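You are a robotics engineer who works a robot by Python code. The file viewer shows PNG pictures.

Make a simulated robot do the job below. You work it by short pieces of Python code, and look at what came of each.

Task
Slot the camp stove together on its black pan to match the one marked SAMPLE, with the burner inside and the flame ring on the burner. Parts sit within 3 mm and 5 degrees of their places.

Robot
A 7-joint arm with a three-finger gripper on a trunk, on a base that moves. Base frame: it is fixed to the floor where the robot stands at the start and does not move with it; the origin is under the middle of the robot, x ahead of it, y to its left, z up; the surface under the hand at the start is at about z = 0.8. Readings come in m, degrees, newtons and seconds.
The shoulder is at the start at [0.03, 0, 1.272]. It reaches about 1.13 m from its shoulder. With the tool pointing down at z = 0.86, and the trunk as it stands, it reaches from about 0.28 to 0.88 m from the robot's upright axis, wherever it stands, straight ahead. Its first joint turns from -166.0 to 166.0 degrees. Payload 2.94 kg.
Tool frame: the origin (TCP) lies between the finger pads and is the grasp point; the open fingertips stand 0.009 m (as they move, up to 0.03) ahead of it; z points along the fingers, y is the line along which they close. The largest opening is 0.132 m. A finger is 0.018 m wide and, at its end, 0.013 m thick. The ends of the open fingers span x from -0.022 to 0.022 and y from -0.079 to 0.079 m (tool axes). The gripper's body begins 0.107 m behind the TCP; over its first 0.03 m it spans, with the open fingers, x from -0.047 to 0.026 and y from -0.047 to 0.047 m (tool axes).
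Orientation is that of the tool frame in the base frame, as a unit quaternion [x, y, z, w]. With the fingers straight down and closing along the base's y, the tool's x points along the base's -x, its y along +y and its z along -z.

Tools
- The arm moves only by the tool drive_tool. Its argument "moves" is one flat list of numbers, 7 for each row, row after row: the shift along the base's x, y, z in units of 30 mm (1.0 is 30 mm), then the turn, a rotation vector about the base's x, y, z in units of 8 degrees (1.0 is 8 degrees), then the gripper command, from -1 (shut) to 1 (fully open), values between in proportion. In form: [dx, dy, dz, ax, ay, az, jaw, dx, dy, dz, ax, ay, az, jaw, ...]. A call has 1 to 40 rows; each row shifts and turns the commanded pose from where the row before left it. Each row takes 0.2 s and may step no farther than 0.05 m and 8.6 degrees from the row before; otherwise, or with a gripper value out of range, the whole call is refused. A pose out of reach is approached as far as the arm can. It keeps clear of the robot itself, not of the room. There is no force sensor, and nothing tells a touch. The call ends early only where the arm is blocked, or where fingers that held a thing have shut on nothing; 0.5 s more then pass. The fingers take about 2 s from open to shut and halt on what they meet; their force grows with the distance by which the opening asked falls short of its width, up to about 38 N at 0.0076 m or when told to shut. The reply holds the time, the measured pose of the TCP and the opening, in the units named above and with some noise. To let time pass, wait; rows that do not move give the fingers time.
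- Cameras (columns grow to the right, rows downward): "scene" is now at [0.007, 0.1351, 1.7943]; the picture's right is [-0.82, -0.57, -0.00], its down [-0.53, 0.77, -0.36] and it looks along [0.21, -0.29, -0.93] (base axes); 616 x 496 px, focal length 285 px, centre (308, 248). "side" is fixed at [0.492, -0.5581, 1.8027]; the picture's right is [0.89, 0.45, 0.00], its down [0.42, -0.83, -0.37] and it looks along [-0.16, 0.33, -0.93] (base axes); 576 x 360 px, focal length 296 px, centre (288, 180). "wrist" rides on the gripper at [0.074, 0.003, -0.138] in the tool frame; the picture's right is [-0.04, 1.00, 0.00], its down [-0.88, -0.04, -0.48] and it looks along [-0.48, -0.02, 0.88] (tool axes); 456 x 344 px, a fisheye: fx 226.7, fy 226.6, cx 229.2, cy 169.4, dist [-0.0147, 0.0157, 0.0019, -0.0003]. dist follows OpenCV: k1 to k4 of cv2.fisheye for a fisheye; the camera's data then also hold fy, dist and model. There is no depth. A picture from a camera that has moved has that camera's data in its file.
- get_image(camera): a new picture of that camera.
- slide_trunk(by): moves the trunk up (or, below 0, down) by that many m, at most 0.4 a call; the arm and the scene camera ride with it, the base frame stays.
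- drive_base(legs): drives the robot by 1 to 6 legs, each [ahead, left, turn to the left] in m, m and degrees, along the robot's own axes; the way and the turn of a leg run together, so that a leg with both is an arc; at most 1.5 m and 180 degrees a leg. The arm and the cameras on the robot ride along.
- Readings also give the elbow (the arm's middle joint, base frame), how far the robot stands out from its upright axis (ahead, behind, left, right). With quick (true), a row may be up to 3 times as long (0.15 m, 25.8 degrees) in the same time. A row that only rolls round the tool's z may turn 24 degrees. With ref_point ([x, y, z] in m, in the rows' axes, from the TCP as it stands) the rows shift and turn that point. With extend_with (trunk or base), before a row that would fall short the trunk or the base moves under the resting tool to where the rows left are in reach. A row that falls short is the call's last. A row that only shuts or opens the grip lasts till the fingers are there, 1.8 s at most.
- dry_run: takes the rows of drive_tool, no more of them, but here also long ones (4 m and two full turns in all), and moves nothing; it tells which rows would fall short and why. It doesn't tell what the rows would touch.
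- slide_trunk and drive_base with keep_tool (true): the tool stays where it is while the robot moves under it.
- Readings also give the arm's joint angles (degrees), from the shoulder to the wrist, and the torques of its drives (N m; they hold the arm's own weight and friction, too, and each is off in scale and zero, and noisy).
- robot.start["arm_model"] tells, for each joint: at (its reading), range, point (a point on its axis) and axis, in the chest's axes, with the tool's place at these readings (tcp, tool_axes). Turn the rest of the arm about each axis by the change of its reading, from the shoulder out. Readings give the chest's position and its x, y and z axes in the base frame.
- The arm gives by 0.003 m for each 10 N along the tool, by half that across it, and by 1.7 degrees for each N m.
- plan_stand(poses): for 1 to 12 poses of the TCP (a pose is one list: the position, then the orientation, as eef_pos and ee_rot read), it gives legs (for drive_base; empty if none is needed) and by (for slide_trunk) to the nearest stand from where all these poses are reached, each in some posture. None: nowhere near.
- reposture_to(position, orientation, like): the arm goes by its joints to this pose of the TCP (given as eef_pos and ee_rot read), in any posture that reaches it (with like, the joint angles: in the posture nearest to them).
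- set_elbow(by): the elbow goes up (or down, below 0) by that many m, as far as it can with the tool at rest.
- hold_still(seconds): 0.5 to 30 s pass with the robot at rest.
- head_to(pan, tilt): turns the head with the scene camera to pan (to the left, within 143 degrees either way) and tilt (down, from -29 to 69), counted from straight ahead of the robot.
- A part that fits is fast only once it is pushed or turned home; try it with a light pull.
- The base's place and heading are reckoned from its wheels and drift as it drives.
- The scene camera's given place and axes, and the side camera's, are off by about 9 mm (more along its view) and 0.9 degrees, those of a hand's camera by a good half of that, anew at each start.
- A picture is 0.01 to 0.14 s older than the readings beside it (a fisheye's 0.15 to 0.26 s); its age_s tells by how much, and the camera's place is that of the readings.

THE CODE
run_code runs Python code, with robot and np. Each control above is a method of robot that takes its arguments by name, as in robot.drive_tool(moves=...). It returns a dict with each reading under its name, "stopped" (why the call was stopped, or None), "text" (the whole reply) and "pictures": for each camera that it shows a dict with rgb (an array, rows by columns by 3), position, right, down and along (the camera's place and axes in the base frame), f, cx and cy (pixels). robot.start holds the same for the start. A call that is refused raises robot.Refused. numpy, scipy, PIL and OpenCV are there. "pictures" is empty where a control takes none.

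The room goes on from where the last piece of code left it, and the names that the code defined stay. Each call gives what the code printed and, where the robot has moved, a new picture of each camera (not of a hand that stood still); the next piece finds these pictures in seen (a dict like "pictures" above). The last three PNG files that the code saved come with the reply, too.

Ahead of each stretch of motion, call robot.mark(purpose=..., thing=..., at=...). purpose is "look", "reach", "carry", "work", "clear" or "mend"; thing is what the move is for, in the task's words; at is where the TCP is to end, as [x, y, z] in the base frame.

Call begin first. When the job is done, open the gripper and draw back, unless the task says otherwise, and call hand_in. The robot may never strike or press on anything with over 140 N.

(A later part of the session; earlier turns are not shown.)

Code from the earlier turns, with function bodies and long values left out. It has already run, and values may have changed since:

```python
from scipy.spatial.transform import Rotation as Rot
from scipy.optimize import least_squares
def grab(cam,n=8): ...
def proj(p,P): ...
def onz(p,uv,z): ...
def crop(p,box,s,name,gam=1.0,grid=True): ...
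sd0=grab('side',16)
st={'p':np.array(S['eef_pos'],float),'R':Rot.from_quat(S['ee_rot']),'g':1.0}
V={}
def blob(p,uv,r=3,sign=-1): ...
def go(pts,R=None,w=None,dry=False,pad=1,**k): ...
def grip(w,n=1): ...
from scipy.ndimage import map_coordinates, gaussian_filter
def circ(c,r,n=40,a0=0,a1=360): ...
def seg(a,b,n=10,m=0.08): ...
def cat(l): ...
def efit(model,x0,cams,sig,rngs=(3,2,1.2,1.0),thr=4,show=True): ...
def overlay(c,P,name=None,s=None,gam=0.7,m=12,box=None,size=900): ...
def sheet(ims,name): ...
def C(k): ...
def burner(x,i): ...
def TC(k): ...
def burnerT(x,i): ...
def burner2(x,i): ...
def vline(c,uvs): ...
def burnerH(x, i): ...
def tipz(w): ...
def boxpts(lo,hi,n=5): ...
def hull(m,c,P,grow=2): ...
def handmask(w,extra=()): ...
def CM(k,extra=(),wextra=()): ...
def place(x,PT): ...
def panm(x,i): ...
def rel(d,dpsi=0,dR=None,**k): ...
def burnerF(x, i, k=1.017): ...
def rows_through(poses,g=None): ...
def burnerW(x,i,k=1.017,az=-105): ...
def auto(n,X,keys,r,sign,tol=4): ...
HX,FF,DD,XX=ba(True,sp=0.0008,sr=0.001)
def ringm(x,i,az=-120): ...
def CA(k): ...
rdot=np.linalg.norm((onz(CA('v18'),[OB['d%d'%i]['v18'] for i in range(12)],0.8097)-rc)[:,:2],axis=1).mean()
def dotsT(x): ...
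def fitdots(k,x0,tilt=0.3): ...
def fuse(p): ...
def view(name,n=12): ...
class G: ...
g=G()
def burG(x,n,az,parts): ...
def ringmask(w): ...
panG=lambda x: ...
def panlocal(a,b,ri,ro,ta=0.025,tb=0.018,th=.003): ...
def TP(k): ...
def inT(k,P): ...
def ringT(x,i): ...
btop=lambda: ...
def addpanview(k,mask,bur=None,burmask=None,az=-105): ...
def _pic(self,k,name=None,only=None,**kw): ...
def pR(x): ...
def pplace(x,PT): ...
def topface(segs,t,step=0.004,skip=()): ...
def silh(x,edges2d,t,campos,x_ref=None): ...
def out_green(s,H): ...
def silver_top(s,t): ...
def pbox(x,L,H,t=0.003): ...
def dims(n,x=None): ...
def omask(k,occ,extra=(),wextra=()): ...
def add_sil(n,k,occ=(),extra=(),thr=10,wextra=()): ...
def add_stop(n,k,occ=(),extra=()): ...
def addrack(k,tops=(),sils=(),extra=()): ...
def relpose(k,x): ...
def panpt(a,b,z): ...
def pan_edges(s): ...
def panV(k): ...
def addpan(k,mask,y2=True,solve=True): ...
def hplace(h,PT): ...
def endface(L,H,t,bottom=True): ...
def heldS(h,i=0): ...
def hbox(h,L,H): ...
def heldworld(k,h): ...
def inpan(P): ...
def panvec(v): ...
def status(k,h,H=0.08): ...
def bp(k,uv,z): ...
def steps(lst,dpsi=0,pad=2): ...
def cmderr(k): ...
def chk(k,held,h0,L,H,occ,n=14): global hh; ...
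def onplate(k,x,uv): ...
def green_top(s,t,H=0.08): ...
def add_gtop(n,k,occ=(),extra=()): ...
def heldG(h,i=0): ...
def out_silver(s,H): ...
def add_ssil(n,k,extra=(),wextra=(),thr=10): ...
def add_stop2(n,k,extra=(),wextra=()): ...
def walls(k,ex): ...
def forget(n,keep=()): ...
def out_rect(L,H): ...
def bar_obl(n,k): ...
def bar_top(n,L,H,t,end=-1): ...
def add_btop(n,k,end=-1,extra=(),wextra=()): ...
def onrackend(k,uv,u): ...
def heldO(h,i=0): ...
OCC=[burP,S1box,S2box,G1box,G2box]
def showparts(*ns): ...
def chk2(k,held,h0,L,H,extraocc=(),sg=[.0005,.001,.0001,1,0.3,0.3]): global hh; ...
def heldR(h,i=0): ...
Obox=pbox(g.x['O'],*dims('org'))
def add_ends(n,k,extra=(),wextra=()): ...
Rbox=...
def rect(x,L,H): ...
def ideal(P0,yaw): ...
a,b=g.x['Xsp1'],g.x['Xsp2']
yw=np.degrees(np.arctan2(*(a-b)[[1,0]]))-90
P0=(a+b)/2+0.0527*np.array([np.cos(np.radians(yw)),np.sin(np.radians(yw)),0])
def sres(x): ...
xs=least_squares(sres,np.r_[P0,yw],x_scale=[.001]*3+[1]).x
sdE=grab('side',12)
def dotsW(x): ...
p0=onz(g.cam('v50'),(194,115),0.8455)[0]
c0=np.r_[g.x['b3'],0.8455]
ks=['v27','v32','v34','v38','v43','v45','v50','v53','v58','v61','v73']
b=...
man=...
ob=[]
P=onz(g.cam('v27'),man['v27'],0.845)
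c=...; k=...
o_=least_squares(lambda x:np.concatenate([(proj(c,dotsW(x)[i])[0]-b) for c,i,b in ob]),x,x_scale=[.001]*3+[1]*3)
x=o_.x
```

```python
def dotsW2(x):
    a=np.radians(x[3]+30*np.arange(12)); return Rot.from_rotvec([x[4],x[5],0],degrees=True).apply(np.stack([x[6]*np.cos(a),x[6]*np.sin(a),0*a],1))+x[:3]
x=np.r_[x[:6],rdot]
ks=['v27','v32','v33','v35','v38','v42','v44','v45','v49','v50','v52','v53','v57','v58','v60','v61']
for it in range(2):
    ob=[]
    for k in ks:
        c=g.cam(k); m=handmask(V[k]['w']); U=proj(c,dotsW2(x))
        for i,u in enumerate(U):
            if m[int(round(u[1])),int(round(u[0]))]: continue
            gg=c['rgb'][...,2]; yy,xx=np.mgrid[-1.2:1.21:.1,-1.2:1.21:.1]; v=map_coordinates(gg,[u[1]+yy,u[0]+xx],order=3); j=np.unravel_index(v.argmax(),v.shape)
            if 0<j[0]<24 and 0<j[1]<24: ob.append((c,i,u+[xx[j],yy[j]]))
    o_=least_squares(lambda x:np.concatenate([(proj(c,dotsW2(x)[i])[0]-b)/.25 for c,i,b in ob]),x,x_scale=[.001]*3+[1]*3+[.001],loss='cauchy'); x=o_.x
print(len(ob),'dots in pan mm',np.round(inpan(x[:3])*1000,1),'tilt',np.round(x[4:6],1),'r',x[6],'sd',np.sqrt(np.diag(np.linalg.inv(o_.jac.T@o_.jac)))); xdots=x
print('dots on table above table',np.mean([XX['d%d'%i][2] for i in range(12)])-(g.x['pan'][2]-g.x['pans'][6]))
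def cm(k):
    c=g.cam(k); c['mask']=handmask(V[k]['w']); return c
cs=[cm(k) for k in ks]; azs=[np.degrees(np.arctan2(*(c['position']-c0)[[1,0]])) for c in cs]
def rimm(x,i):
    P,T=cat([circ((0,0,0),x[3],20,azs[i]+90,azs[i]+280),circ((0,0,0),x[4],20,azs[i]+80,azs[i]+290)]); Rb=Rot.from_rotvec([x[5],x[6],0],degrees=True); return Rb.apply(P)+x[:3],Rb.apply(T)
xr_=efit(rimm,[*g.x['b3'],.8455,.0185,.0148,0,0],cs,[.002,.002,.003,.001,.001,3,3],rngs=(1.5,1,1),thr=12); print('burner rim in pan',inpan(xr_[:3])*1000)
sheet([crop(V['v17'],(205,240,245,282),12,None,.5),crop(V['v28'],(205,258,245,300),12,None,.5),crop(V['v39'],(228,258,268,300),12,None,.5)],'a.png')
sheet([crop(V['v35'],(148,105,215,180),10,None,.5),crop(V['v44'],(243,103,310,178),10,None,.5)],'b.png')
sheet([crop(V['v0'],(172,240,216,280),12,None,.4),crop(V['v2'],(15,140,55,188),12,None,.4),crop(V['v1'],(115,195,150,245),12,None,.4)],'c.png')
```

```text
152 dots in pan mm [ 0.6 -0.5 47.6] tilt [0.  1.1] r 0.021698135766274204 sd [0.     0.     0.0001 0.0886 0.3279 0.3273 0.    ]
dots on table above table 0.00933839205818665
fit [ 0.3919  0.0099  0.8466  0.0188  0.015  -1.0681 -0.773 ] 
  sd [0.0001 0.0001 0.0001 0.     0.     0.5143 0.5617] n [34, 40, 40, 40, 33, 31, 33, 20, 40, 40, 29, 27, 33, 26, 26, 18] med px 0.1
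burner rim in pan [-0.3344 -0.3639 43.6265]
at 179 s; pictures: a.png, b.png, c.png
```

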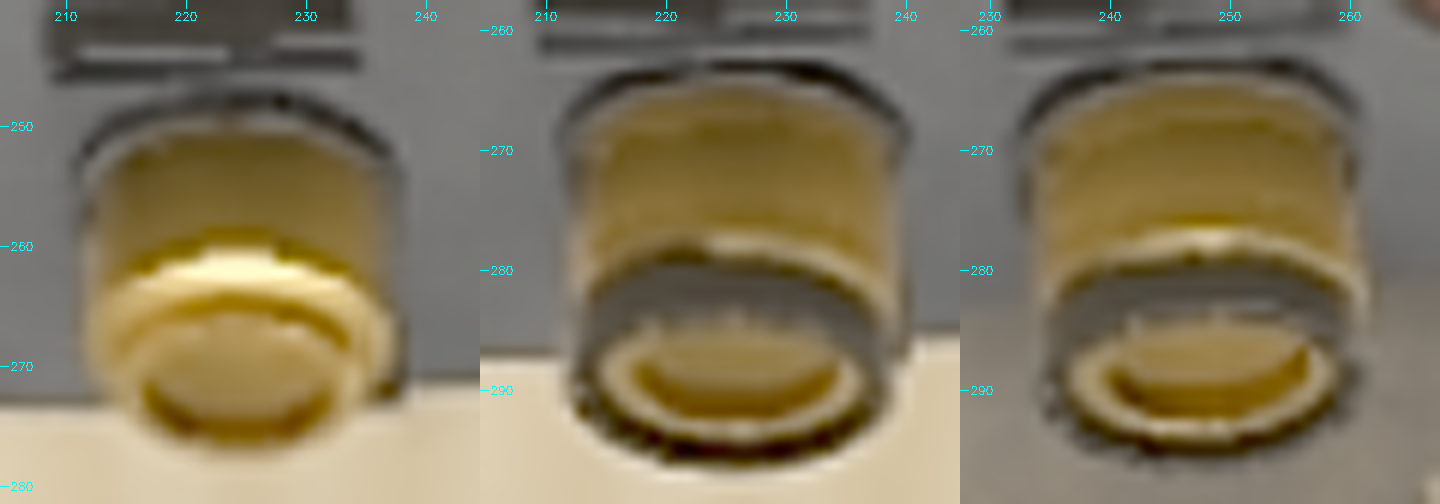

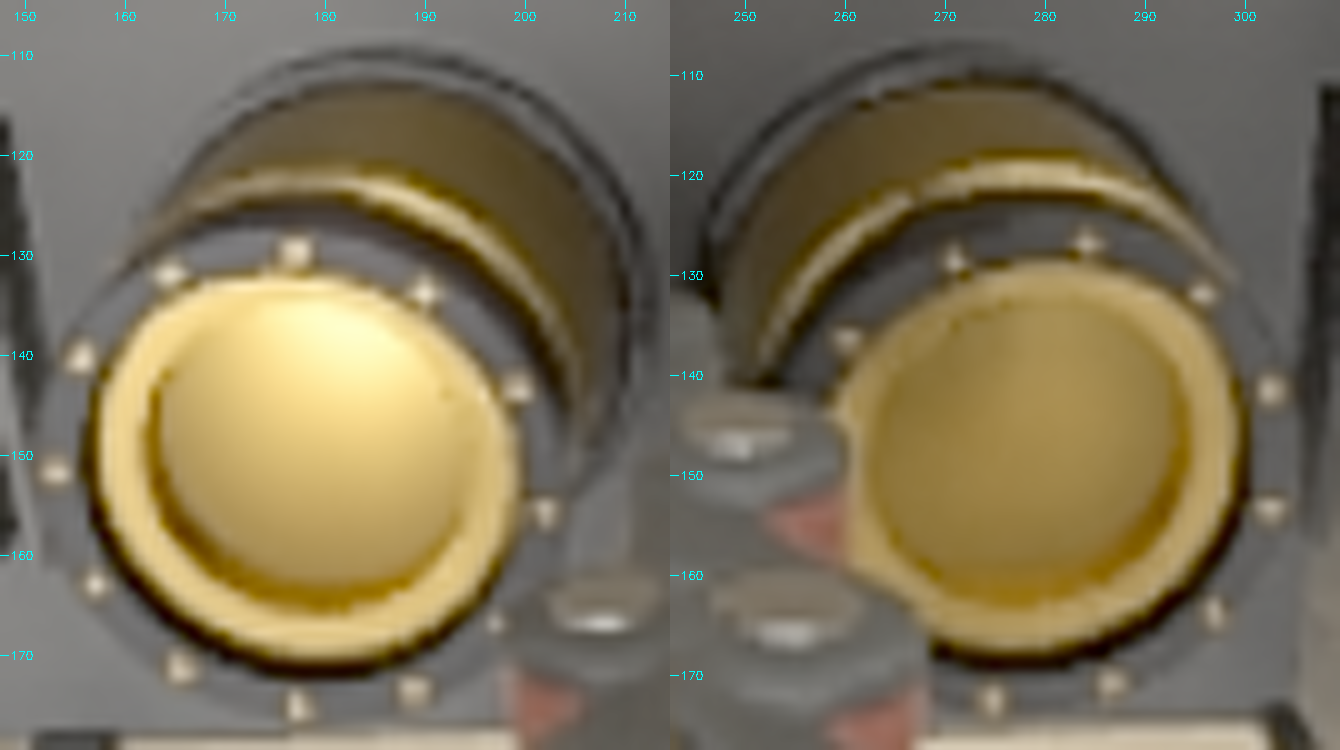

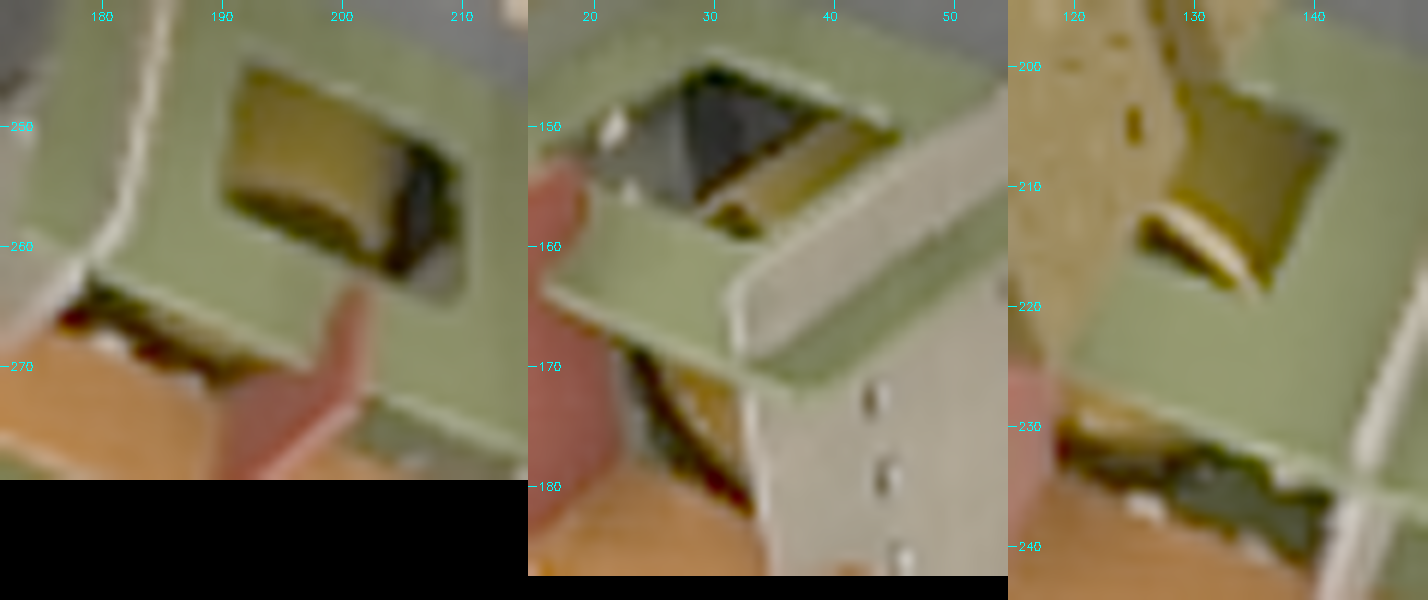

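```python
def rr(P0,c):
    az=np.degrees(np.arctan2(*(c['position']-P0)[[1,0]]))
    return np.vstack([circ(P0+[0,0,.0338],.024,16,az-80,az+80)[0],circ(P0+[0,0,.038],.024,16,az-80,az+80)[0],circ(P0+[0,0,.0463],.024,16,az+100,az+260)[0],circ(P0+[0,0,.0436],.0188,16,az+100,az+260)[0]])
sheet([overlay(g.cam(k),rr(xs[:3],g.cam(k)),size=480,gam=.45,m=6) for k in('v0','v1','v2')],'a.png')
sheet([overlay(g.cam(k),rr(np.r_[xr_[:2],g.x['pan'][2]],g.cam(k)),size=480,gam=.45,m=6) for k in('v28','v39','v78')],'b.png')
```

```text
at 179 s; pictures: a.png, b.png
```

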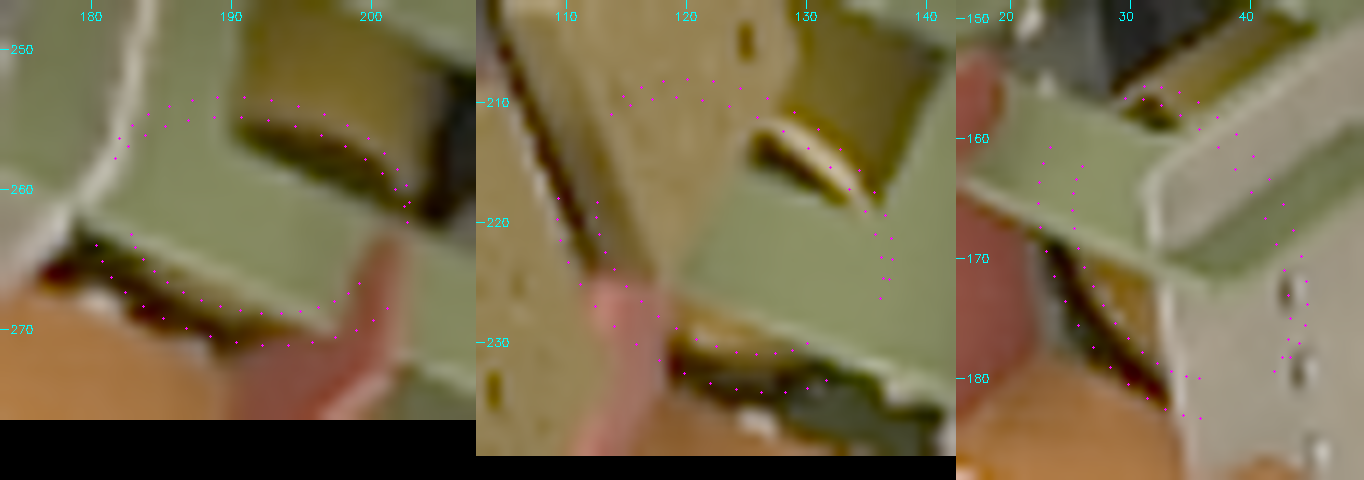

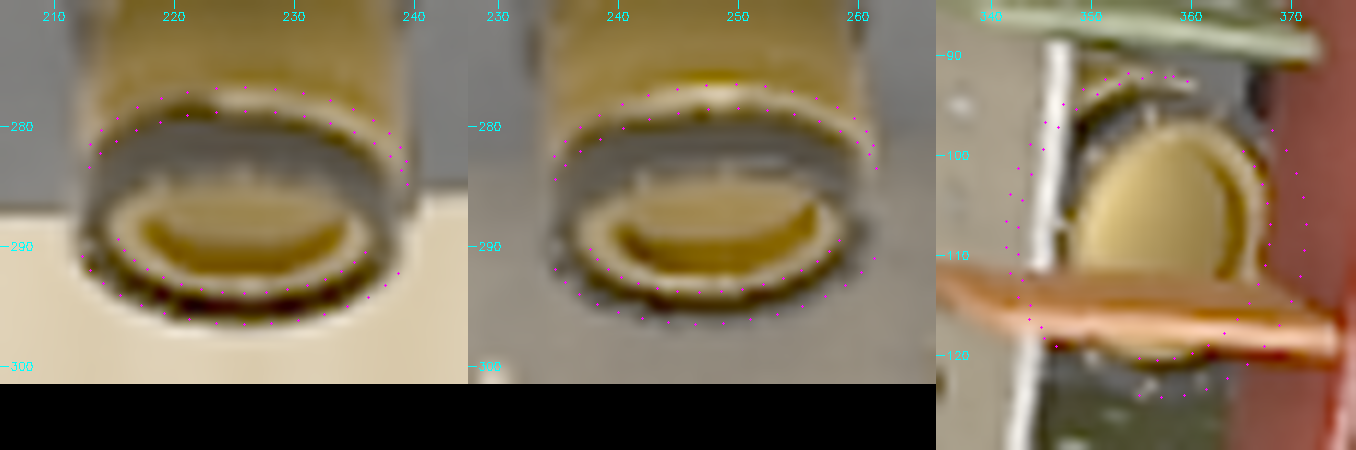

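Request:
hand_in()

```text
Handed in.
```

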